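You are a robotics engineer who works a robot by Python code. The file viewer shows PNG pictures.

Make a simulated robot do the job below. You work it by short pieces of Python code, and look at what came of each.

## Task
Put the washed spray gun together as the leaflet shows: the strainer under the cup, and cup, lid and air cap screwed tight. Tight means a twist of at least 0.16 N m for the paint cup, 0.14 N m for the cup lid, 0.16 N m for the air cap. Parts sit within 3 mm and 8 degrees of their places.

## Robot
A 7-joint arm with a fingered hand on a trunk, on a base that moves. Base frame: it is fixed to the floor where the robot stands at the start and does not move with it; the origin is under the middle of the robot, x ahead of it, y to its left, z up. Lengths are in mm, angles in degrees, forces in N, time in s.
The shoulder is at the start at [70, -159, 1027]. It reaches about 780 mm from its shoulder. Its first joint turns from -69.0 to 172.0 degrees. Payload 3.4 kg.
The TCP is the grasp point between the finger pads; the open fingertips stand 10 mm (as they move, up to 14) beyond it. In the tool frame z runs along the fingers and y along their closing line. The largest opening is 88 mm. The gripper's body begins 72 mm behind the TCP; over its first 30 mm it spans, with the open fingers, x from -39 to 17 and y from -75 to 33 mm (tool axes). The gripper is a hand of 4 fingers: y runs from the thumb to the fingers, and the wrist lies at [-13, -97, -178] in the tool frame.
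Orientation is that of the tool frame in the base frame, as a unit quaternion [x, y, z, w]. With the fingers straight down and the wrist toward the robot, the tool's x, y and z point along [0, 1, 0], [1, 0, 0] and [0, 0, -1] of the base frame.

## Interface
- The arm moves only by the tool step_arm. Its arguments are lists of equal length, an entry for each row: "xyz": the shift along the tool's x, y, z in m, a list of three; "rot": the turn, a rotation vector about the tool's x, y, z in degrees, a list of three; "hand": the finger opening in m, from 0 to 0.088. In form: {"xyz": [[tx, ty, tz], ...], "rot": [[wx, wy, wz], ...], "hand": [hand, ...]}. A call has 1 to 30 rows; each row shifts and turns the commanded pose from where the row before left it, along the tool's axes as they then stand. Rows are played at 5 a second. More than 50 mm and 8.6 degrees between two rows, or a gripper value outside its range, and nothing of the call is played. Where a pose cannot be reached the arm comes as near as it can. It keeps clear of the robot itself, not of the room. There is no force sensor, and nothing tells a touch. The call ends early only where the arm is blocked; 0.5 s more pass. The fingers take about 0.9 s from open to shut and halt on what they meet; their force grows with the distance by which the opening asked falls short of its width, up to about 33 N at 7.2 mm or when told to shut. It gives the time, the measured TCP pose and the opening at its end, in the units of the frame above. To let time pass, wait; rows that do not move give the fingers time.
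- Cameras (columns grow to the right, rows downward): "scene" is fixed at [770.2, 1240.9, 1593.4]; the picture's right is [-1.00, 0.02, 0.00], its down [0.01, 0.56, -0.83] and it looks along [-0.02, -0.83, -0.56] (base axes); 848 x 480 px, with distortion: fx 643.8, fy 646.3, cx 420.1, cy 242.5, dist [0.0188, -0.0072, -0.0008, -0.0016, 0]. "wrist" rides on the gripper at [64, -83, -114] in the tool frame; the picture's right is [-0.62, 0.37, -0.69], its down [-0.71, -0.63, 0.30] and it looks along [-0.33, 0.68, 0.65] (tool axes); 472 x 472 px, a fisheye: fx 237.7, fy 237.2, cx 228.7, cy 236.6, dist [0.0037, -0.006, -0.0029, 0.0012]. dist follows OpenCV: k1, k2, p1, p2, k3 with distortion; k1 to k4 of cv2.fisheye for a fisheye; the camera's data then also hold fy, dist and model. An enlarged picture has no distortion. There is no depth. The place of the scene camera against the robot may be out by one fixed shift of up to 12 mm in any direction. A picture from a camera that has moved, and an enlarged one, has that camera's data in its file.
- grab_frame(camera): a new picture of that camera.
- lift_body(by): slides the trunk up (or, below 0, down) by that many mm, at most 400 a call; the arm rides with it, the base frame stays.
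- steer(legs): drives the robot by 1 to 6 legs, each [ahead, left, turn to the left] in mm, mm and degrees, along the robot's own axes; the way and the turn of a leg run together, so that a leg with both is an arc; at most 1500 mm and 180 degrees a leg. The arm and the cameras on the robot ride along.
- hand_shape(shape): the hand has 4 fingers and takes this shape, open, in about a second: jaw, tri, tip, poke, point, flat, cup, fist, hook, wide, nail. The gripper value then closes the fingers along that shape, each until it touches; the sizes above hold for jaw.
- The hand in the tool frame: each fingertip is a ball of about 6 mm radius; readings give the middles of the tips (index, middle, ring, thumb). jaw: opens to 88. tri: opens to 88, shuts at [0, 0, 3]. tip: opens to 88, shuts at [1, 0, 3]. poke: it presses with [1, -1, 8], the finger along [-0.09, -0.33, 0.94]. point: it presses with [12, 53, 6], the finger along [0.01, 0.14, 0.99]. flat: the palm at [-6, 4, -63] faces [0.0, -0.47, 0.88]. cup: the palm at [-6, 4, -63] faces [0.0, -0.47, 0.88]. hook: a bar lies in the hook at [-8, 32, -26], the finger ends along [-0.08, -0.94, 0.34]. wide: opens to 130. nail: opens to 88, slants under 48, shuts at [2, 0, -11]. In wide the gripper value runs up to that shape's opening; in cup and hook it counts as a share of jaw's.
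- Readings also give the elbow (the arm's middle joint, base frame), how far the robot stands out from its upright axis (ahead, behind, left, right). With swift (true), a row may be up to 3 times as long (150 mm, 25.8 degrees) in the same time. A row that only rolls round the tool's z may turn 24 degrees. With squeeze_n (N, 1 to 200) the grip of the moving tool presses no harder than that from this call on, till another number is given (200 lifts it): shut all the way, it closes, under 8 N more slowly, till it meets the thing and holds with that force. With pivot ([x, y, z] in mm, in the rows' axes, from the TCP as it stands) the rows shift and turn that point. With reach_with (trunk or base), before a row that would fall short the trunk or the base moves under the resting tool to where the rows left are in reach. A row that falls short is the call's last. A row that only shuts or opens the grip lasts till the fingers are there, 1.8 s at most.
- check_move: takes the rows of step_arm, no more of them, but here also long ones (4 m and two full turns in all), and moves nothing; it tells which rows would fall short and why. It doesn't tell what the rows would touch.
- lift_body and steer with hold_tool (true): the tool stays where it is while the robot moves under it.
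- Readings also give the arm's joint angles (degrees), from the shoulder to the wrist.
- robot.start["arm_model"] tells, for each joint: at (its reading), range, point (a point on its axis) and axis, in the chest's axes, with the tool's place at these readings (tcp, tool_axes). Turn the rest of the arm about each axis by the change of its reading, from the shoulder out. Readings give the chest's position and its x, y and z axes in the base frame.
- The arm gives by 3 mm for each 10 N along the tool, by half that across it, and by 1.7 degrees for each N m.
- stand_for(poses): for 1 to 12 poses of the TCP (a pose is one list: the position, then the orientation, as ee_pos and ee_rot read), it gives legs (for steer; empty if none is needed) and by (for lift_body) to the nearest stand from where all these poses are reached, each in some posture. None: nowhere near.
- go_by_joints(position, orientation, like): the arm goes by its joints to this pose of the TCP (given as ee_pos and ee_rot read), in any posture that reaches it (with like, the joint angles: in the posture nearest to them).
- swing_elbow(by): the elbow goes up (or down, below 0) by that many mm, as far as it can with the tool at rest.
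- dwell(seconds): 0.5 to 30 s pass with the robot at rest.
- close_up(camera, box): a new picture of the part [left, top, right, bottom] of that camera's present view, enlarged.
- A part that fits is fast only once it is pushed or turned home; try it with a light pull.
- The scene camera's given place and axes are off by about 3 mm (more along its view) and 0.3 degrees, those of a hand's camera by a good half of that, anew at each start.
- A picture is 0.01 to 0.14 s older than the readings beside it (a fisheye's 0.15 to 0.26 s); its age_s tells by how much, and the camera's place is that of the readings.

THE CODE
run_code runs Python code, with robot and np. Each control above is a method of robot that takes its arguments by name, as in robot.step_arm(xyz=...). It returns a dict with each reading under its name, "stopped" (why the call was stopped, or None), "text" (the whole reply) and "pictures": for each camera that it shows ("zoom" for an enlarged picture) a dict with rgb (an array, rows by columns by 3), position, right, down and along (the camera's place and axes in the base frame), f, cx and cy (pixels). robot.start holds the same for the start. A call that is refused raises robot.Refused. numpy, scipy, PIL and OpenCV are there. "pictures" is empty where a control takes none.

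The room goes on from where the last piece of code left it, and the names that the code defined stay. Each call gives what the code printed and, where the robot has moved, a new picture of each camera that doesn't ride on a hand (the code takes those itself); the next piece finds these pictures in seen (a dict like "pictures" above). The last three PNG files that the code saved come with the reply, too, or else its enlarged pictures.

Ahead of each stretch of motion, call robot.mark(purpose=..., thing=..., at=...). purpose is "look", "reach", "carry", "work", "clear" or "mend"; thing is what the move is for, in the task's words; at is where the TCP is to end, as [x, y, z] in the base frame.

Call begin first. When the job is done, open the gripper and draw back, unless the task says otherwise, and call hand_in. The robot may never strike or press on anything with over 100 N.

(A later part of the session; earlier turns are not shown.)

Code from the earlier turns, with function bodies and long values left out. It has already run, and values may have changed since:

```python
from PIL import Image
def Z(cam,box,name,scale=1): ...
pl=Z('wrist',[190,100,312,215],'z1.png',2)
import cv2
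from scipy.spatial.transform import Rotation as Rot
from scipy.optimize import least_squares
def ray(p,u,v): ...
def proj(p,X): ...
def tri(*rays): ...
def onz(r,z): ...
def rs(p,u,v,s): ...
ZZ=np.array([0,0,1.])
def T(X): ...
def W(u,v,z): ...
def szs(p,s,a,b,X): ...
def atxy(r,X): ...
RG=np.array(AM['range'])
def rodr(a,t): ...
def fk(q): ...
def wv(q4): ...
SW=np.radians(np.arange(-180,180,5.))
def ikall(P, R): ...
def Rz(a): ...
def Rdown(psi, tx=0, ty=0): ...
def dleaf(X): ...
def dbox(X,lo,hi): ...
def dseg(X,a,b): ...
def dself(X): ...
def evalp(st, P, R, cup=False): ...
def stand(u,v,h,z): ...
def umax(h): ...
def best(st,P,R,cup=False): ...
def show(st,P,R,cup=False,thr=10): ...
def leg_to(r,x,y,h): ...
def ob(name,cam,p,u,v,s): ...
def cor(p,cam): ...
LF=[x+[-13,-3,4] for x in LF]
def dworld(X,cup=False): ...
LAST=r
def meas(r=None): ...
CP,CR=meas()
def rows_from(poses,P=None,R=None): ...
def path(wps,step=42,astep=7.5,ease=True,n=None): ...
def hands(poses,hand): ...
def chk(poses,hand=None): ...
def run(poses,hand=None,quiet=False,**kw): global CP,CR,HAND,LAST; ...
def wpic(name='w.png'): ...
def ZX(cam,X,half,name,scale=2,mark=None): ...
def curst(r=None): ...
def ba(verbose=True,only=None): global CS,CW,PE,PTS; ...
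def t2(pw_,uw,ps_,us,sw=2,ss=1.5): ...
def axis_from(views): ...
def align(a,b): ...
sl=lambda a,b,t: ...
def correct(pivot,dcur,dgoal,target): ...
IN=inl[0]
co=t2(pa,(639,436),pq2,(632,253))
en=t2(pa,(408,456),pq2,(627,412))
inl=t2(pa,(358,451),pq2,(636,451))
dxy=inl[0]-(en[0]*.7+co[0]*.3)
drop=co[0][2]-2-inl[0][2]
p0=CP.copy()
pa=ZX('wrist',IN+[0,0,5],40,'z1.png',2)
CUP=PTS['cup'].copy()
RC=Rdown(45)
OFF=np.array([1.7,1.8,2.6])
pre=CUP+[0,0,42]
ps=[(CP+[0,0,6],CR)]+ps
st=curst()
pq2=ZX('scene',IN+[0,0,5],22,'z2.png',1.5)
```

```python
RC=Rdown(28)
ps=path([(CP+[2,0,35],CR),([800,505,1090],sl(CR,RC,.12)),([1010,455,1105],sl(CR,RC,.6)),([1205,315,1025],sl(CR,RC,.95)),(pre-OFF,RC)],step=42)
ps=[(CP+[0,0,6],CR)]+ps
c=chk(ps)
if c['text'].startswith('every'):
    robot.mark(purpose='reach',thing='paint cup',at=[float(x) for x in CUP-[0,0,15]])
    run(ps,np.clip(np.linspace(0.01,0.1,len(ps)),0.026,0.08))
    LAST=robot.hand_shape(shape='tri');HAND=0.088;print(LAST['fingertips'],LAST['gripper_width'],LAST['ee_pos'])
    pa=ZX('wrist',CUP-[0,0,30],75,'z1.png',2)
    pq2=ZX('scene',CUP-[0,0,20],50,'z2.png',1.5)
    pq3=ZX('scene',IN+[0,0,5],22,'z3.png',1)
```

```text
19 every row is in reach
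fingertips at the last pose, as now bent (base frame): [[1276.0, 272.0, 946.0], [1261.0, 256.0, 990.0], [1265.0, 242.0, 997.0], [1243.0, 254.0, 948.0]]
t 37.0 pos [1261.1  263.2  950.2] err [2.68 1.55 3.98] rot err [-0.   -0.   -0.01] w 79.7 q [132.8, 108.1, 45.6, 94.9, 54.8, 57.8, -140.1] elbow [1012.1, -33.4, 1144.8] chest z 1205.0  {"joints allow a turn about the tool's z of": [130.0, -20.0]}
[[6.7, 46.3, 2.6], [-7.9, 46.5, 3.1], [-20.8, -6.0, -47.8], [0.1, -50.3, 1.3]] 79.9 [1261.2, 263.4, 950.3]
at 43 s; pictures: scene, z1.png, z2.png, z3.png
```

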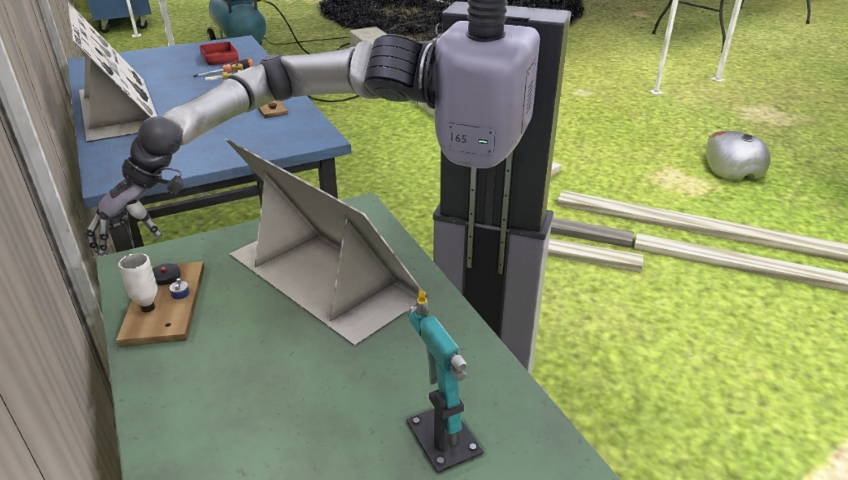

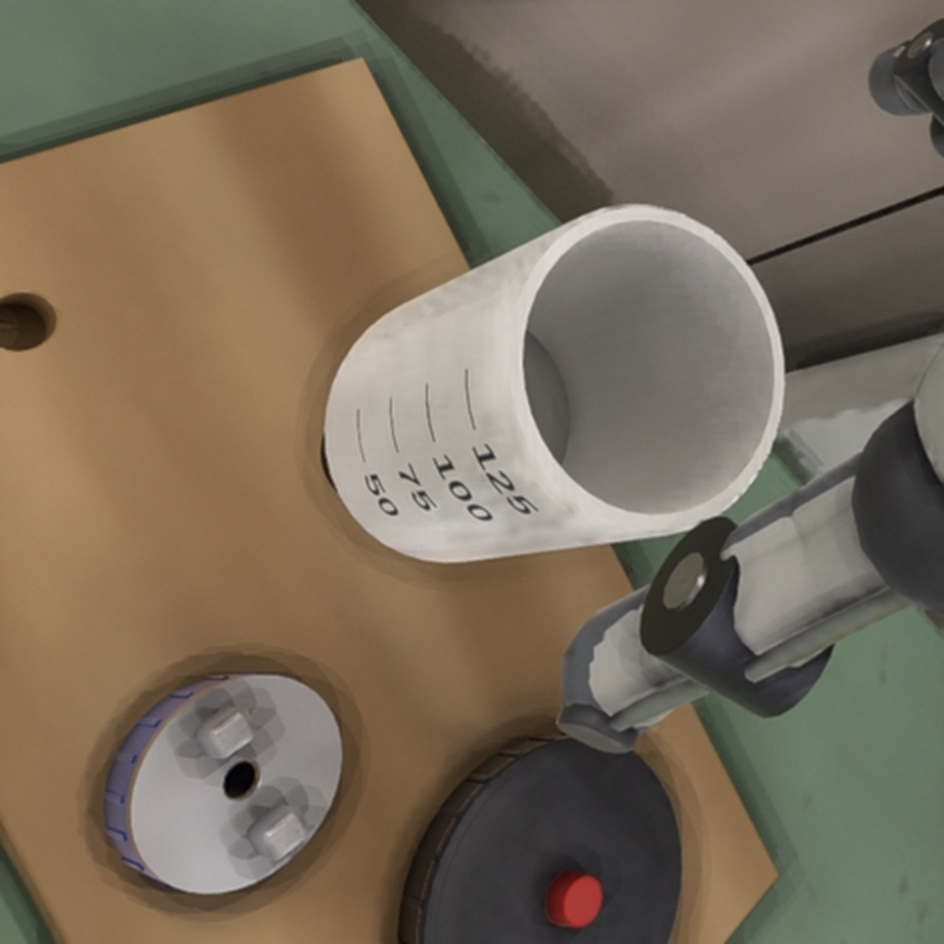

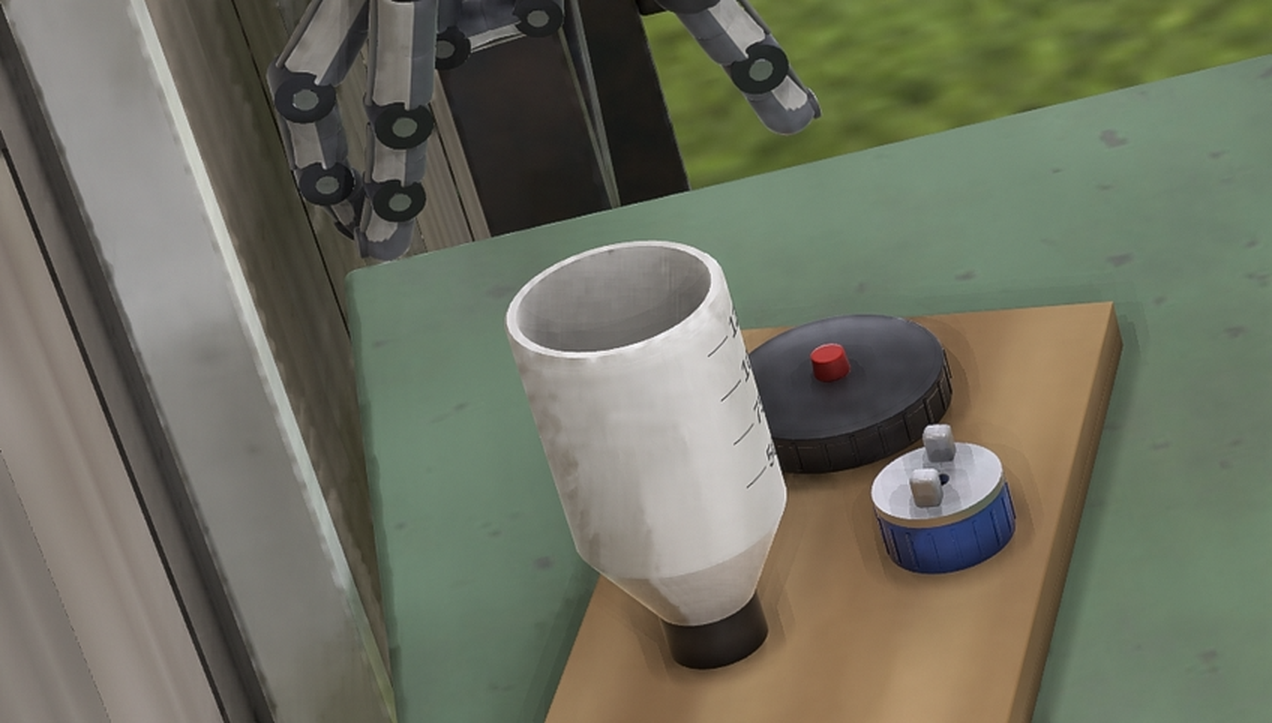

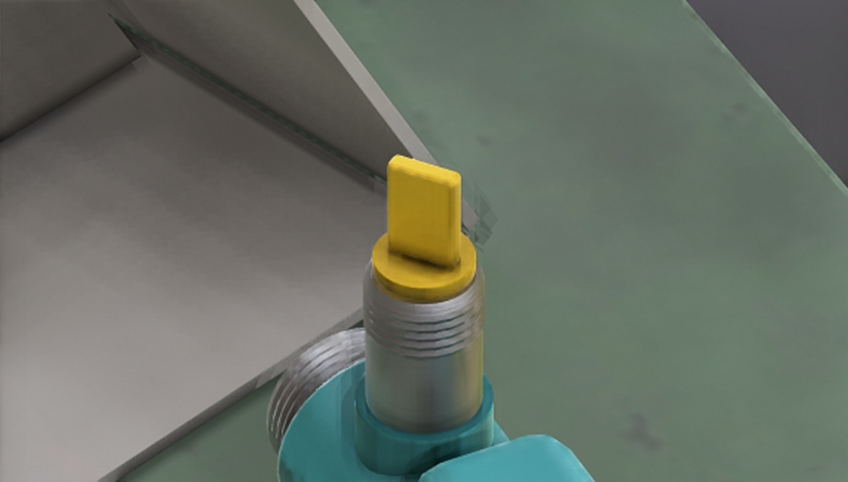

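```python
def clear_now(r=None):
    r=r or LAST;st=curst(r);p,R_,psj,_=fk(np.array(r['joint angles']));Rb=Rz(st[2]);o=np.array([st[0],st[1],st[3]])
    J=psj@Rb.T+o;t=np.linspace(0,1,12)[:,None]
    up=J[1]+t*(J[3]-J[1]);fo=J[3]+t*(J[5]-J[3])
    print('axis dist to leaflet: upper',dleaf(up).min().round(),'fore',dleaf(fo).min().round(),'wrist',dleaf(J[5]).round(),'elbow',J[3].round(),'wrist',J[5].round())
clear_now()
st=curst();P,R=meas()
for dz in (0,-57):
  q,E,mg,cs,cw=evalp(st,P+[0,0,dz],R)
  for k in range(28,60,2):
    print(dz,round(np.degrees(SW[k])),E[k].round(),int(cw[k]),q[1,k].round(),q[3,k,:3].round())
```

```text
axis dist to leaflet: upper 163.0 fore 98.0 wrist 184.0 elbow [1014.  -34. 1145.] wrist [1181.  208. 1129.]
0 -40 [ 963.  275. 1312.] 126 [118.  19. -55.  95. -68.  36.  87.] [-62. 161. 125.]
0 -30 [ 973.  250. 1331.] 126 [125.  24. -51.  95. -71.  29.  82.] [-55. 156. 129.]
0 -20 [ 984.  221. 1345.] 126 [131.  29. -47.  95. -73.  22.  77.] [-49. 151. 133.]
0 -10 [ 993.  191. 1353.] 126 [137.  34. -43.  95. -74.  15.  70.] [-43. 146. 137.]
0 0 [1002.  159. 1356.] 126 [143.  39. -40.  95. -70.   8.  59.] [-37. 141. 140.]
0 10 [1011.  127. 1353.] 126 [150.  45. -38.  95. -23.   2.   5.] [-30. 135. 142.]
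0 20 [1017.   95. 1345.] 126 [157.  51. -37.  95.  66.   6. -91.] [-23. 129. 143.]
0 30 [1023.   65. 1331.] 126 [ 164.   57.  -36.   95.   74.   13. -106.] [-16. 123. 144.]
0 40 [1026.   38. 1312.] 121 [ 173.   63.  -37.   95.   73.   20. -113.] [ -7. 117. 143.]
0 50 [1028.   14. 1289.] 116 [-175.   69.  -42.   95.   71.   27. -118.] [  5. 111. 138.]
0 60 [1029.   -6. 1262.] 105 [-158.   74.  -52.   95.   69.   34. -123.] [ 22. 106. 128.]
0 70 [1027.  -21. 1232.] 92 [-130.   78.  -72.   95.   65.   41. -127.] [ 50. 102. 108.]
0 80 [1024.  -30. 1201.] 79 [ -93.   78. -102.   95.   62.   47. -132.] [ 87. 102.  78.]
0 90 [1019.  -35. 1168.] 64 [ -62.   75. -125.   95.   58.   53. -137.] [118. 105.  55.]
0 100 [1012.  -33. 1136.] 45 [ -43.   70. -137.   95.   54.   59. -142.] [137. 110.  43.]
0 110 [1004.  -27. 1104.] 26 [ -30.   65. -142.   95.   49.   65. -147.] [150. 115.  38.]
-57 -40 [ 980.  275. 1274.] 108 [110.  23. -49.  90. -58.  34.  79.] [-70. 157. 131.]
-57 -30 [ 993.  251. 1292.] 109 [116.  28. -44.  90. -59.  28.  72.] [-64. 152. 136.]
-57 -20 [1004.  224. 1304.] 108 [122.  34. -40.  90. -59.  23.  63.] [-58. 146. 140.]
-57 -10 [1014.  195. 1312.] 107 [127.  39. -37.  90. -55.  17.  52.] [-53. 141. 143.]
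-57 0 [1023.  164. 1315.] 105 [133.  45. -33.  90. -44.  11.  33.] [-47. 135. 147.]
-57 10 [1031.  133. 1312.] 102 [139.  51. -31.  90. -15.   8.  -4.] [-41. 129. 149.]
-57 20 [1036.  103. 1304.] 98 [145.  58. -29.  90.  28.   9. -55.] [-35. 122. 151.]
-57 30 [1040.   74. 1292.] 94 [152.  64. -28.  90.  50.  13. -84.] [-28. 116. 152.]
-57 40 [1041.   47. 1274.] 87 [161.  70. -30.  90.  57.  19. -99.] [-19. 110. 150.]
-57 50 [1040.   24. 1253.] 76 [ 175.   76.  -36.   90.   59.   25. -109.] [ -5. 104. 144.]
-57 60 [1037.    4. 1228.] 65 [-158.   82.  -56.   90.   59.   31. -116.] [ 22.  98. 124.]
-57 70 [1032.  -11. 1200.] 53 [-103.   83. -104.   90.   57.   37. -123.] [77. 97. 76.]
-57 80 [1026.  -22. 1171.] 40 [ -62.   79. -137.   90.   55.   42. -129.] [118. 101.  43.]
-57 90 [1017.  -27. 1141.] 25 [ -44.   73. -148.   90.   52.   48. -135.] [136. 107.  32.]
-57 100 [1007.  -27. 1110.] 8 [ -33.   67. -151.   90.   48.   53. -141.] [147. 113.  29.]
-57 110 [ 996.  -21. 1081.] -8 [ -25.   61. -151.   90.   44.   58. -147.] [155. 119.  29.]
at 43 s; pictures: none, as the robot has not moved
```

```python
def sim(q,poses,st,P0_=None,R0_=None,wts=np.ones(7),kc=0.0,sub=4,verbose=True,cup=False):
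    q=np.array(q,float);Rb=Rz(st[2]);o=np.array([st[0],st[1],st[3]]);out=[]
    mid=RG.mean(1);half=(RG[:,1]-RG[:,0])/2
    for P,R in poses:
        Pc=Rb.T@(P-o);Rc=Rb.T@R
        for it in range(sub*3):
            p,Rr,psj,ax=fk(q);J=np.vstack([np.cross(ax,p-psj).T/300,ax.T])
            e=np.r_[(Pc-p)/300,Rot.from_matrix(Rc@Rr.T).as_rotvec()]
            if it<sub: e=e/(sub-it)
            lim=np.minimum(q-RG[:,0],RG[:,1]-q);w=wts*np.clip(lim/15,1e-3,1)
            Ji=(w[:,None]*J.T)@np.linalg.inv((J*w)@J.T+1e-5*np.eye(6));dq=Ji@e
            if it<sub: dq+=(np.eye(7)-Ji@J)@(-kc*((q-mid)/half)**3)/sub
            q=np.clip(q+np.degrees(dq),RG[:,0],RG[:,1])
        p,Rr,psj,ax=fk(q);Jw=psj@Rb.T+o;t=np.linspace(0,1,10)[:,None]
        pts=np.vstack([Jw[1]+t[4:]*(Jw[3]-Jw[1]),Jw[3]+t*(Jw[5]-Jw[3])])
        out.append((q.copy(),Jw[3],dworld(pts,cup).min(),dself((pts-o)@Rb).min(),np.linalg.norm(Pc-p)))
    if verbose:
        for a in out[::verbose]+out[-1:]: print(a[0].round(),a[1].round(),'world',round(a[2]),'self',round(a[3]),'err',round(a[4],1))
    return out
for kc in (0,.03,.1):
    print(kc);sim([115.7, 8.6, 62.1, 115.8, 67.8, 91.1, -70.8],ps,st,kc=kc,verbose=6)
```

```text
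0
[116.   8.  63. 116.  68.  91. -71.] [ 880.  333. 1316.] world 206 self 71 err 0.0
[129.  45.  60. 120.  70.  87. -91.] [1005.  196. 1330.] world 249 self 144 err 0.0
[ 136.   89.   52.  115.   59.   80. -118.] [1045.   25. 1212.] world 181 self 188 err 0.0
[ 132.  109.   46.   95.   54.   57. -140.] [1013.  -36. 1144.] world 96 self 183 err 0.0
[ 132.  109.   46.   95.   54.   57. -140.] [1013.  -36. 1144.] world 96 self 183 err 0.0
0.03
[116.   8.  63. 116.  69.  91. -71.] [ 880.  332. 1316.] world 206 self 71 err 0.0
[130.  45.  59. 120.  70.  87. -91.] [1004.  195. 1333.] world 251 self 144 err 0.0
[ 137.   89.   51.  115.   59.   80. -118.] [1045.   25. 1212.] world 181 self 188 err 0.0
[ 130.  108.   47.   95.   55.   57. -139.] [1013.  -37. 1147.] world 97 self 183 err 0.0
[ 130.  108.   47.   95.   55.   57. -139.] [1013.  -37. 1147.] world 97 self 183 err 0.0
0.1
[116.   8.  62. 116.  69.  91. -71.] [ 879.  332. 1318.] world 206 self 71 err 0.0
[132.  44.  57. 120.  71.  85. -90.] [1000.  194. 1339.] world 254 self 143 err 0.0
[ 138.   89.   50.  115.   59.   80. -118.] [1045.   25. 1212.] world 181 self 188 err 0.0
[ 126.  107.   49.   95.   56.   55. -138.] [1015.  -37. 1155.] world 101 self 184 err 0.0
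[ 126.  107.   49.   95.   56.   55. -138.] [1015.  -37. 1155.] world 101 self 184 err 0.0
at 43 s; pictures: none, as the robot has not moved
```

```python
def pathfrom(P,R,wps,**k):
    global CP,CR
    a,b=CP,CR;CP,CR=np.array(P,float),R
    try: return path(wps,**k)
    finally: CP,CR=a,b
def swing_sim(q,st,dz):
    q=np.array(q,float);z0=fk(q)[2][3,2]
    for i in range(2000):
        p,Rr,psj,ax=fk(q)
        if abs(psj[3,2]-z0)>=abs(dz): break
        J=np.vstack([np.cross(ax,p-psj).T/300,ax.T]);n=np.linalg.svd(J)[2][-1]
        g=np.cross(ax[:3],psj[3]-psj[:3])[:,2]@n[:3]
        q2=q+0.3*n*np.sign(g*dz)
        if (q2<RG[:,0]).any() or (q2>RG[:,1]).any(): break
        q=q2
    return q
P,R=meas();G=CUP-[0,0,15]
down=pathfrom(P,R,[(G,R)],step=20)
RG0=Rdown(115)
back=pathfrom(G,R,[(G+[0,0,60],R),([1200,325,1040],Rdown(36)),([1010,465,1150],Rdown(70)),([810,510,1165],Rdown(105)),([738,505,1130],RG0)])
scr=[(np.array([738,505,1090.]),Rdown(115-a)) for a in range(0,331,15)]
for dz in (0,50,90):
    print('raise',dz);q=swing_sim(LAST['joint angles'],st,dz);print(q.round())
    o=sim(q,down,st,verbose=9);o=sim(o[-1][0],back,st,verbose=4);o=sim(o[-1][0],scr,st,verbose=3)
```

```text
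raise 0
[ 133.  108.   46.   95.   55.   58. -140.]
[ 133.  108.   44.   94.   54.   56. -139.] [1014.  -34. 1144.] world 94 self 184 err 0.0
[ 133.  105.   33.   91.   52.   46. -133.] [1019.  -26. 1148.] world 74 self 185 err 0.0
[ 132.  107.   39.   92.   53.   51. -137.] [1016.  -31. 1145.] world 82 self 185 err 0.0
[ 136.  101.   53.  106.   61.   72. -139.] [1029.  -13. 1170.] world 148 self 188 err 0.0
[ 138.   82.   55.  111.   76.   72. -137.] [1048.   48. 1240.] world 205 self 186 err 0.0
[ 136.   63.   62.  112.   93.   65. -145.] [1036.  117. 1304.] world 244 self 170 err 0.0
[ 130.   46.   69.  116.  100.   53. -150.] [1005.  190. 1335.] world 252 self 145 err 0.0
[ 128.   41.   69.  119.   98.   49. -148.] [ 994.  213. 1336.] world 251 self 137 err 0.0
[ 125.   41.   65.  121.   90.   45. -143.] [ 996.  221. 1325.] world 245 self 136 err 0.0
[131.  27.  63. 123.  79.  66. -83.] [ 944.  252. 1367.] world 266 self 110 err 0.0
[131.  10.  63. 109.  96.  88. -48.] [ 877.  294. 1378.] world 275 self 76 err 0.0
[126.   0.  60.  88. 118. 103. -21.] [ 836.  324. 1359.] world 270 self 53 err 0.0
[121.  -3.  55.  70. 140. 109.   9.] [ 828.  340. 1336.] world 260 self 48 err 0.0
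[119.   5.  53.  68. 158. 101.  45.] [ 865.  333. 1328.] world 252 self 65 err 0.0
[122.  20.  54.  83. 163.  76.  81.] [ 927.  293. 1336.] world 251 self 97 err 0.0
[136.  28.  43. 104. 163.  41. 117.] [ 949.  236. 1375.] world 270 self 115 err 0.0
[143.  26.  38. 111. 163.  29. 131.] [ 936.  221. 1398.] world 263 self 113 err 0.0
raise 50
[  94.  102.   73.   95.   61.   48. -133.]
[  93.  101.   72.   94.   61.   47. -132.] [1024.  -30. 1195.] world 119 self 188 err 0.0
[  90.   98.   65.   91.   56.   38. -124.] [1031.  -14. 1193.] world 96 self 189 err 0.0
[  91.  100.   68.   92.   59.   42. -128.] [1027.  -23. 1194.] world 106 self 188 err 0.0
[  99.   99.   84.  106.   65.   66. -136.] [1030.  -17. 1200.] world 168 self 189 err 0.0
[ 105.   84.   91.  111.   73.   76. -138.] [1050.   52. 1221.] world 186 self 186 err 0.0
[ 109.   66.   95.  112.   85.   76. -145.] [1048.  135. 1253.] world 207 self 172 err 0.0
[ 106.   48.   96.  116.   89.   69. -148.] [1022.  215. 1265.] world 211 self 148 err 0.0
[ 104.   44.   95.  119.   86.   66. -147.] [1012.  236. 1260.] world 207 self 141 err 0.0
[ 100.   45.   92.  121.   80.   62. -145.] [1015.  235. 1244.] world 196 self 142 err 0.0
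[105.  33.  88. 123.  67.  88. -90.] [ 979.  278. 1269.] world 213 self 120 err 0.0
[107.  17.  85. 109.  78. 111. -50.] [ 919.  324. 1284.] world 224 self 89 err 0.0
[114.   5.  75.  88. 105. 115. -16.] [ 866.  341. 1311.] world 244 self 64 err 0.0
[114.   2.  67.  70. 130. 115.  15.] [ 850.  347. 1309.] world 244 self 57 err 0.0
[102.  12.  83.  68. 134. 111.  60.] [ 900.  343. 1260.] world 209 self 79 err 0.0
[102.  27.  84.  83. 137.  85.  98.] [ 961.  300. 1258.] world 205 self 110 err 0.0
[111.  40.  75. 104. 127.  54. 142.] [1001.  243. 1283.] world 222 self 135 err 0.0
[118.  42.  69. 111. 119.  46. 163.] [1002.  228. 1302.] world 233 self 138 err 0.0
raise 90
[  47.  102.  111.   95.   66.   40. -127.]
[  46.  102.  110.   94.   65.   39. -126.] [1028.  -17. 1233.] world 137 self 188 err 0.0
[  44.   97.  105.   91.   58.   33. -119.] [1036.   -3. 1216.] world 107 self 189 err 0.0
[  45.   99.  107.   92.   61.   35. -122.] [1032.  -10. 1225.] world 121 self 188 err 0.0
[  53.  101.  125.  106.   69.   59. -132.] [1028.  -16. 1237.] world 190 self 188 err 0.0
[  63.   81.  137.  111.   69.   82. -140.] [1052.   61. 1195.] world 159 self 185 err 0.0
[  75.   58.  136.  112.   73.   93. -149.] [1044.  171. 1182.] world 145 self 164 err 0.0
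[  76.   39.  130.  116.   74.   91. -152.] [1003.  255. 1169.] world 138 self 134 err 0.0
[  74.   35.  127.  119.   72.   89. -151.] [ 990.  269. 1157.] world 127 self 126 err 0.0
[  69.   37.  125.  121.   68.   85. -152.] [ 994.  257. 1137.] world 109 self 130 err 0.0
[  75.   27.  117.  123.   49.  110. -104.] [ 962.  298. 1150.] world 122 self 110 err 0.0
[102.  17.  90. 109.  75. 115. -51.] [ 922.  329. 1264.] world 211 self 90 err 0.0
[114.   5.  75.  88. 105. 115. -16.] [ 866.  341. 1311.] world 244 self 64 err 0.0
[114.   2.  67.  70. 130. 115.  15.] [ 850.  347. 1309.] world 244 self 57 err 0.0
[100.  12.  87.  68. 131. 113.  62.] [ 901.  344. 1250.] world 203 self 79 err 0.0
[ 98.  27.  90.  83. 133.  88. 101.] [ 963.  302. 1241.] world 194 self 110 err 0.0
[105.  41.  83. 104. 121.  58. 146.] [1006.  246. 1260.] world 207 self 136 err 0.0
[110.  44.  78. 111. 112.  51. 166.] [1010.  232. 1276.] world 218 self 140 err 0.0
at 43 s; pictures: none, as the robot has not moved
```

```python
pL=Z('scene',[170,60,440,310],'z1.png',1.6)
def circ(c,n,r,k=72):
    n=np.array(n,float)/np.linalg.norm(n);a=np.cross(n,[1,0,0.] if abs(n[0])<.9 else [0,1.,0]);a/=np.linalg.norm(a);b=np.cross(n,a);t=np.linspace(0,2*np.pi,k+1)
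    return np.array(c)+r*(np.cos(t)[:,None]*a+np.sin(t)[:,None]*b)
def fitcirc(views,c0,n0,r0,fixn=True,fixr=False):
    rr=[rs(cor(p,cam),u,v,s) for p,cam,s,pts in views for u,v in pts];n0=np.array(n0,float)
    a=np.cross(n0,[1,0,0.] if abs(n0[0])<.9 else [0,1.,0]);a/=np.linalg.norm(a);b=np.cross(n0,a)
    def un(x):
        n=n0+x[4]*a+x[5]*b;return x[:3],n/np.linalg.norm(n),x[3]
    def res(x):
        c,n,r_=un(x);out=[]
        for o,d in rr:
            X=o+d*((c-o)@n)/(d@n);rad=X-c;L=np.linalg.norm(rad);tg=np.cross(n,rad/L);m=np.cross(tg,d);m/=np.linalg.norm(m)
            out.append((L-r_)*abs(m@rad/L))
        return np.r_[out,(x[3]-r0)*(10 if fixr else .01),x[4:]*(1000 if fixn else .1),(x[:3]-c0)*.001]
    s=least_squares(res,np.r_[c0,r0,0,0]);c,n,r_=un(s.x);print('c',c,'n',n.round(3),'r',round(r_,2),'rms',round(float(np.sqrt(np.mean(s.fun[:len(rr)]**2))),2));return c,n,r_
def overlay(p,cam,s,curves,name):
    im=np.array(Image.fromarray(p['rgb']).resize((int(p['rgb'].shape[1]*s),int(p['rgb'].shape[0]*s)),Image.LANCZOS))
    for c in curves:
        uv=(proj(cor(p,cam),c)+.5)*s-.5
        for q in uv: cv2.circle(im,(int(round(q[0]*8)),int(round(q[1]*8))),10,(255,0,0),-1,cv2.LINE_AA,3)
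    Image.fromarray(im).save(name)
cr=fitcirc([(pa,'w',2,[(632,205),(785,380),(740,500),(700,221),(765,290),(770,455),(570,226)]),(pq2,'s',1.5,[(507,322),(643,240),(580,256),(705,255),(530,285),(580,358),(660,339)])],CUP,ZZ,25.5)
ci=fitcirc([(pa,'w',2,[(632,221),(773,380),(645,513),(524,365),(560,465),(550,270),(735,270),(740,475)]),(pq2,'s',1.5,[(518,322),(643,246),(711,277),(580,351)])],CUP,ZZ,23)
overlay(pa,'w',2,[circ(cr[0],ZZ,cr[2]),circ(ci[0],ZZ,ci[2])],'z2.png')
```

```text
c [1260.45  264.13  907.05] n [ 0. -0.  1.] r 25.74 rms 0.58
c [1260.32  264.28  907.92] n [ 0. -0.  1.] r 22.85 rms 0.42
at 45 s; pictures: z1.png, z2.png
```

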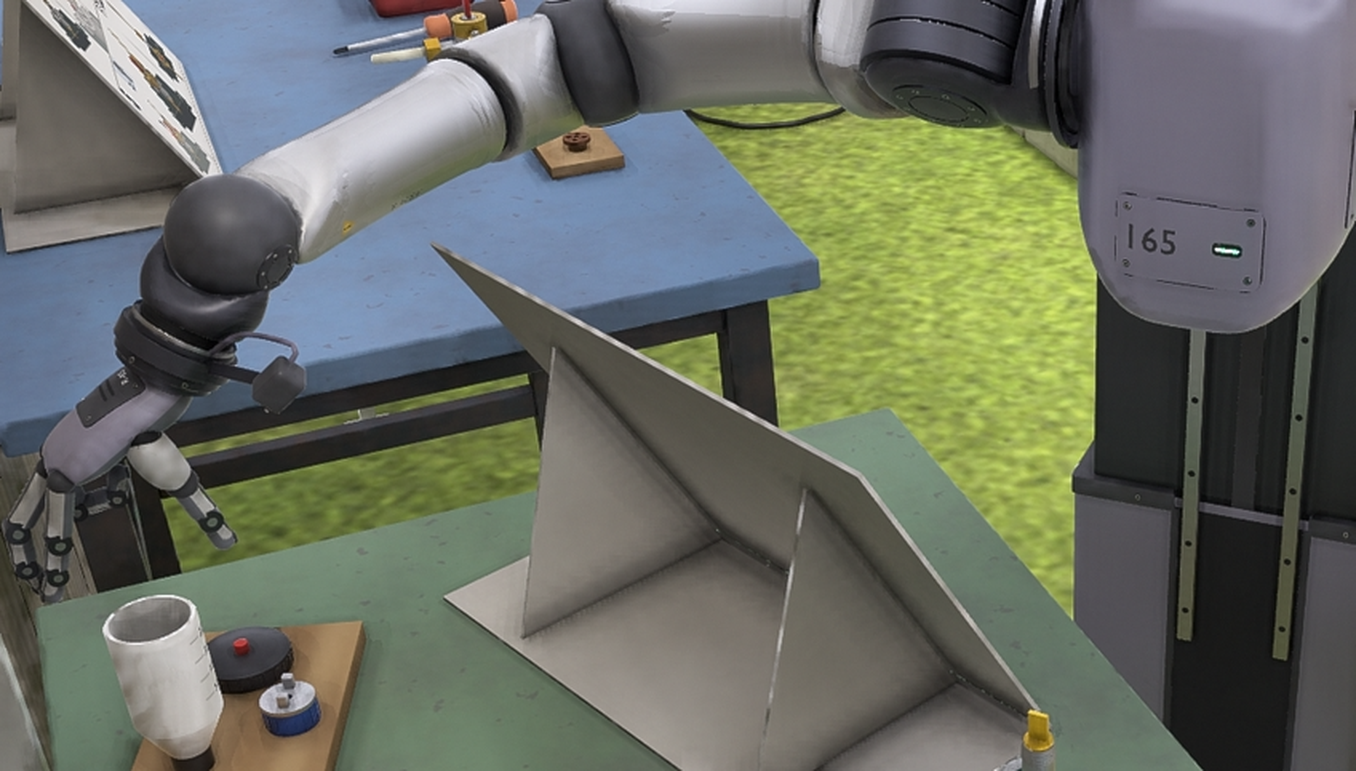

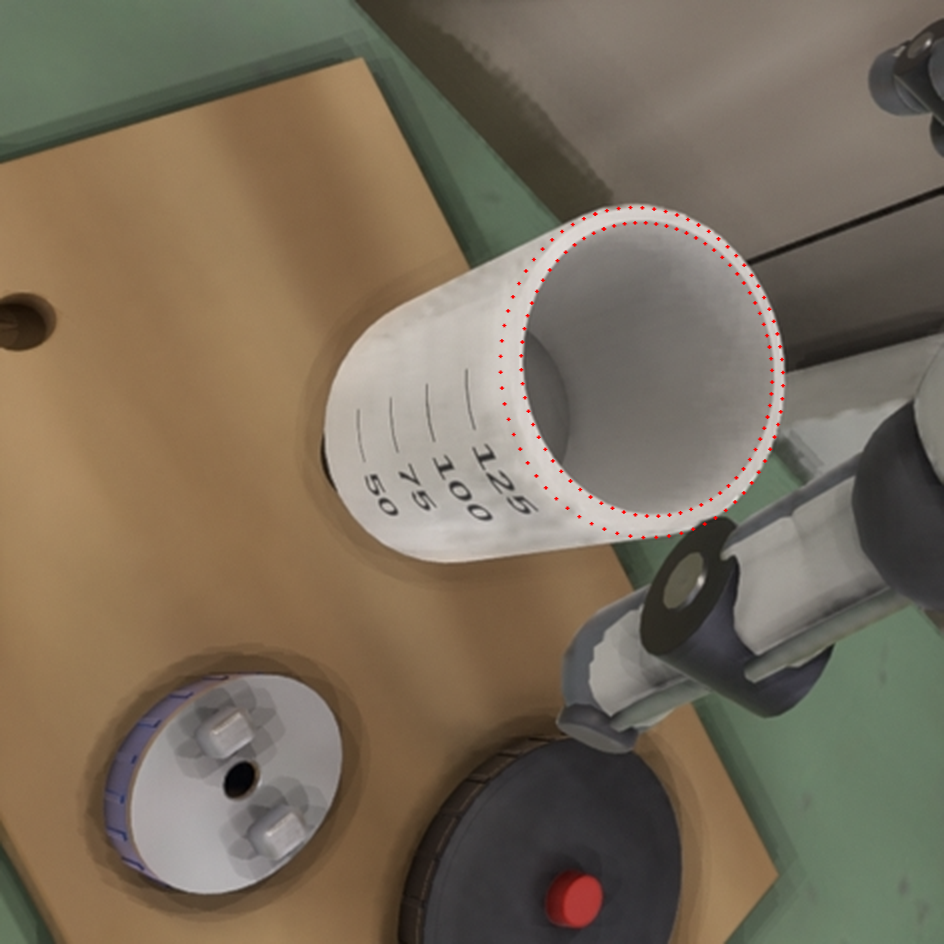

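```python
ob('LR','s',pL,434,243,1.6);ob('LR','w',pl,855,497,2);ob('LL','s',pL,861,473,1.6);ob('LL','w',pl,384,148,2)
ob('cap','w',pa,240,779,2);ob('plug','w',pa,581,902,2);ob('c1','w',pa,362,58,2)
ba(only=['LR','LL','cap','plug','cup','inlet'])
print(LF);LF=[onz(rs(cor(pl,'w'),50,768,2),779),PTS['LL'],PTS['LR']];print(LF)
print('forearm dia',szs(pL,1.6,(440,62),(495,162),np.array([1070,45,1140.])),szs(pL,1.6,(262,163),(320,255),np.array([1155,170,1130.])))
o=sim(LAST['joint angles'],down,st,verbose=9)
```

```text
cost 22.169339853147413 CS [ 9.58 -2.06 -7.61  0.27  0.13  0.27] CW [-0.26  3.27 -4.23 -0.13  0.06 -0.03]
pe [[ 0.59  0.15 -0.43  0.01  0.02  0.02]
 [-0.07  0.04 -0.09 -0.    0.    0.  ]
 [-0.76 -0.14  0.28 -0.    0.03  0.  ]]
LL [ 827.55  335.91 1043.78] [ 892.27  -39.07 1043.78] [0.5, 0.5] 
LR [1119.24   36.46 1043.75] [1032.83 -432.77 1043.75] [0.5, 0.6] 
cap [1210.25  221.31  813.89] [1192.53 -302.58  813.89] [0.8, 0.7, 1.8, 1.6] 
cup [1261.01  263.66  906.63] [1256.32 -285.2   906.63] [0.1, 0.2] 
inlet [738.13 505.45 995.37] [881.55 152.31 995.37] [0.1, 0.6, 0.3, 0.0, 0.3] 
plug [1258.03  162.45  814.64] [1211.47 -375.98  814.64] [0.6, 0.2, 0.9, 0.7] 
[array([724., 229., 779.]), array([ 852.4,  336.5, 1037. ]), array([1118.7,   36.3, 1040. ])]
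[array([725.8 , 230.63, 779.  ]), array([ 827.55,  335.91, 1043.78]), array([1119.24,   36.46, 1043.75])]
forearm dia 67.01935997831846 58.59196848053838
[ 133.  108.   44.   94.   54.   56. -139.] [1014.  -34. 1144.] world 90 self 184 err 0.0
[ 133.  105.   33.   91.   52.   46. -133.] [1019.  -26. 1148.] world 70 self 185 err 0.0
at 45 s; pictures: none, as the robot has not moved
```

```python
CUP=np.array([1260.6,264.1,907.3]);P,R=meas();OFF=P-CP+[-.4,0,-.3]
G=CUP+[0,0,-14]-R@[-0.3,-0.6,0]
robot.mark(purpose='reach',thing='paint cup',at=[float(x) for x in G])
ps=path([(G-OFF,CR)],step=16)
run(ps,np.linspace(0.08,0.066,len(ps)));print(LAST['fingertips']);clear_now()
run([(CP,CR)],0.0,squeeze_n=12);print(LAST['fingertips'])
pa=ZX('wrist',CUP-[0,0,40],85,'z1.png',2)
pq2=ZX('scene',CUP-[0,0,40],50,'z2.png',1.5)
```

```text
t 47.0 pos [1261.   264.9  894.2] err [2.39 2.   4.68] rot err [ 0.1  -0.06 -0.01] w 72.0 q [132.0, 104.7, 34.1, 90.9, 52.5, 46.7, -132.9] elbow [1019.8, -27.4, 1152.3] chest z 1205.0  {"joints allow a turn about the tool's z of": [120.0, -20.0]}
[[6.7, 41.8, 4.8], [-7.6, 37.8, 2.2], [-20.8, -6.0, -47.8], [-0.1, -38.2, 3.4]]
axis dist to leaflet: upper 156.0 fore 72.0 wrist 166.0 elbow [1020.  -25. 1151.] wrist [1180.  209. 1073.]
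t 48.5 pos [1261.   265.   894.3] err [2.39 2.1  4.78] rot err [ 0.1  -0.06 -0.01] w 49.5 q [132.0, 104.7, 34.2, 90.9, 52.5, 46.7, -132.9] elbow [1019.8, -27.4, 1152.3] chest z 1205.0  {"joints allow a turn about the tool's z of": [120.0, -20.0]}
[[8.4, 27.9, 3.3], [-7.1, 29.7, 4.3], [-21.1, -6.4, -45.9], [-0.5, -34.2, 3.0]]
at 48 s; pictures: scene, z1.png, z2.png
```

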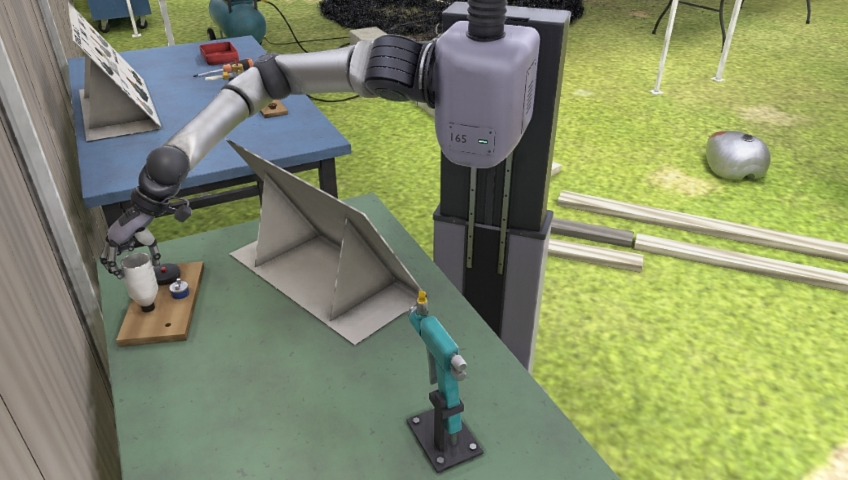

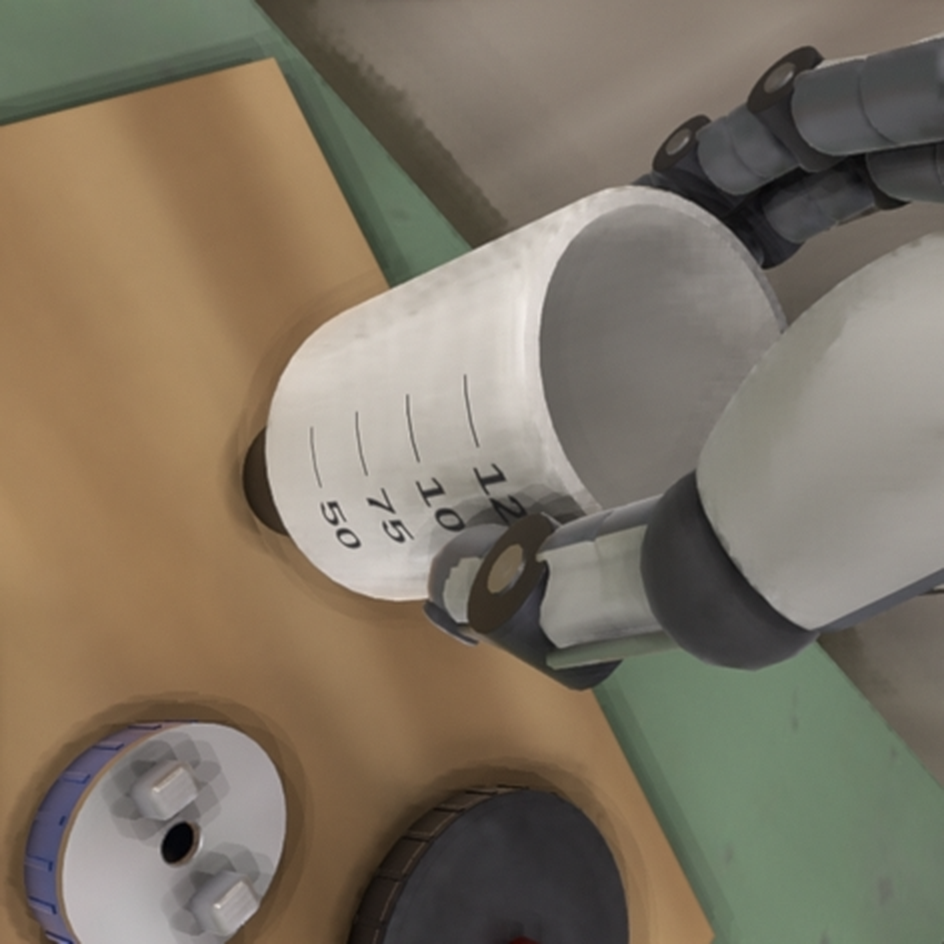

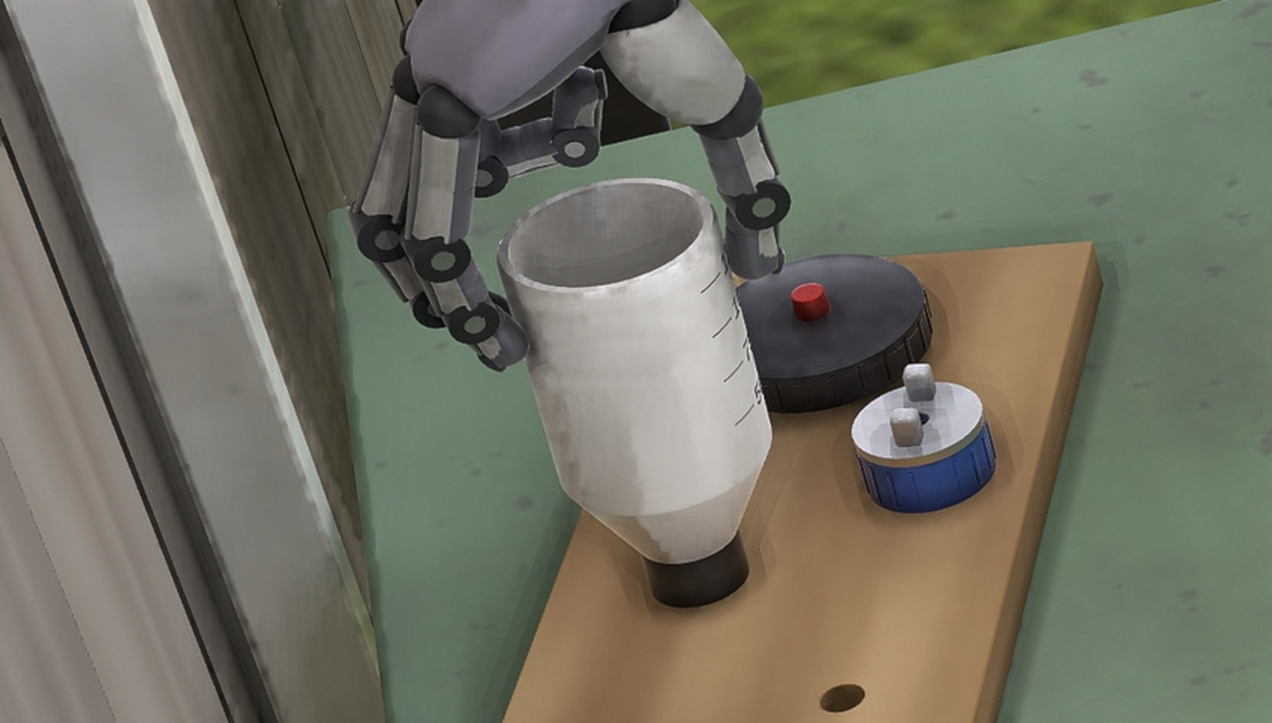

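```python
robot.mark(purpose='carry',thing='paint cup',at=[738.,505.,1090.])
p0=CP.copy()
run([(p0+[0,0,z],CR) for z in (3,9,18,30,44,55,60)]);print(LAST['fingertips'])
P,R=meas()
pa=ZX('wrist',P-[0,0,30],85,'z1.png',2)
pq2=ZX('scene',P-[0,0,50],50,'z2.png',1.5)
```

```text
t 50.4 pos [1259.   265.4  953.7] err [0.39 2.5  4.18] rot err [-0.   -0.   -0.01] w 44.5 q [131.5, 107.6, 47.0, 95.3, 55.2, 58.1, -139.8] elbow [1010.5, -32.6, 1146.1] chest z 1205.0  {"joints allow a turn about the tool's z of": [130.0, -20.0]}
[[7.8, 26.5, 3.5], [-6.9, 28.5, 3.0], [-21.3, -3.7, -54.5], [0.1, -30.6, 2.8]]
at 50 s; pictures: scene, z1.png, z2.png
```

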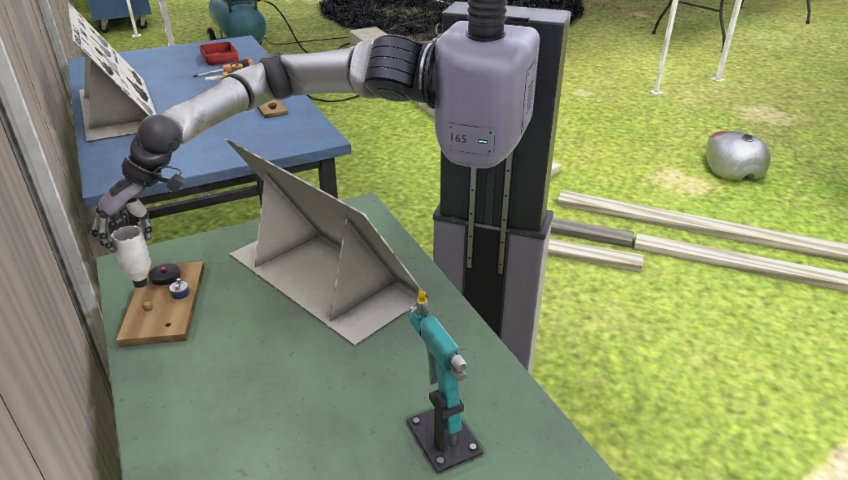

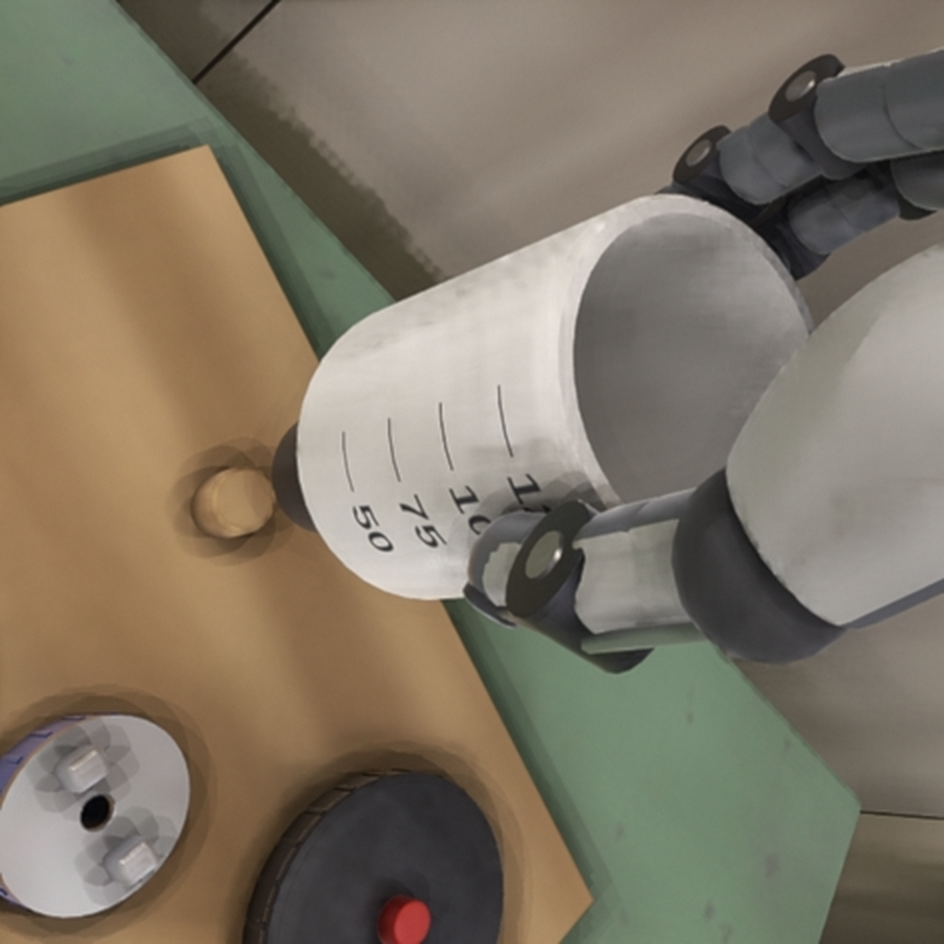

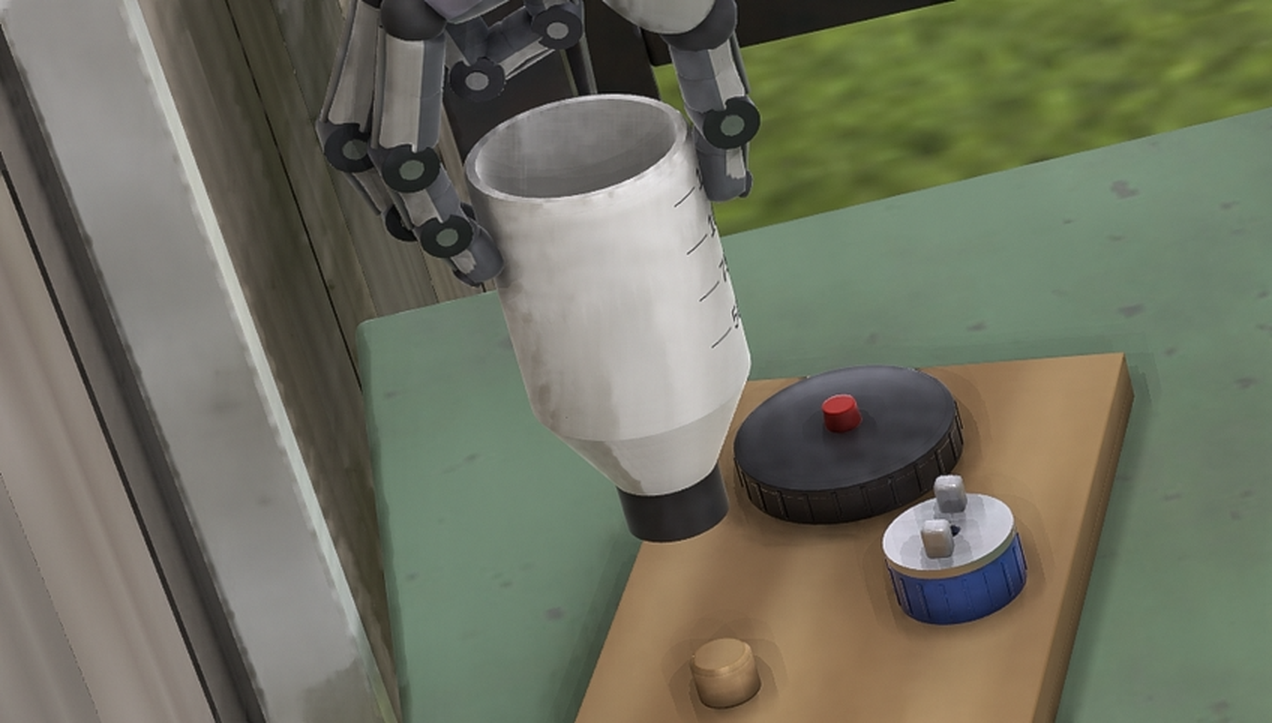

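```python
ci=fitcirc([(pa,'w',2,[(574,350),(585,280),(620,232),(680,213),(740,237),(790,300),(585,430),(610,488)]),(pq2,'s',1.5,[(476,172),(605,99),(676,128),(540,198),(520,120),(630,178)])],P+[0,0,14],ZZ,22.85,fixr=True)
cb=fitcirc([(pa,'w',2,[(272,472),(280,442),(295,426),(280,507),(297,524)]),(pq2,'s',1.5,[(629,529),(645,540),(670,542),(700,535),(720,522),(728,508)])],P+[0,0,-98],ZZ,12.2)
ax=ci[0]-cb[0];print(ax,np.linalg.norm(ax));
d,_=axis_from([(pa,'w',2,((375,312),(620,204)),((440,599),(470,598))),(pq2,'s',1.5,((505,290),(530,400)),((712,200),(750,355)))]);print(d)
overlay(pa,'w',2,[circ(ci[0],ax,22.85),circ(cb[0],ax,cb[2]),circ(cb[0]+ax*.37,ax,25.7)],'z1.png')
overlay(pq2,'s',1.5,[circ(ci[0],ax,22.85),circ(cb[0],ax,cb[2]),circ(cb[0]+ax*.37,ax,25.7)],'z2.png')
print(R.T@(ci[0]-P),R.T@(cb[0]-P))
```

```text
c [1257.44  263.5   967.28] n [-0. -0.  1.] r 22.86 rms 0.41
c [1259.34  265.3   855.2 ] n [-0.  0.  1.] r 12.51 rms 0.17
[ -1.9   -1.8  112.08] 112.1117207299048
sin between planes 0.8058526868004726
[-0.05 -0.02  1.  ]
[ -0.95  -2.27 -13.58] [-0.25  0.25 98.5 ]
at 50 s; pictures: z1.png, z2.png
```

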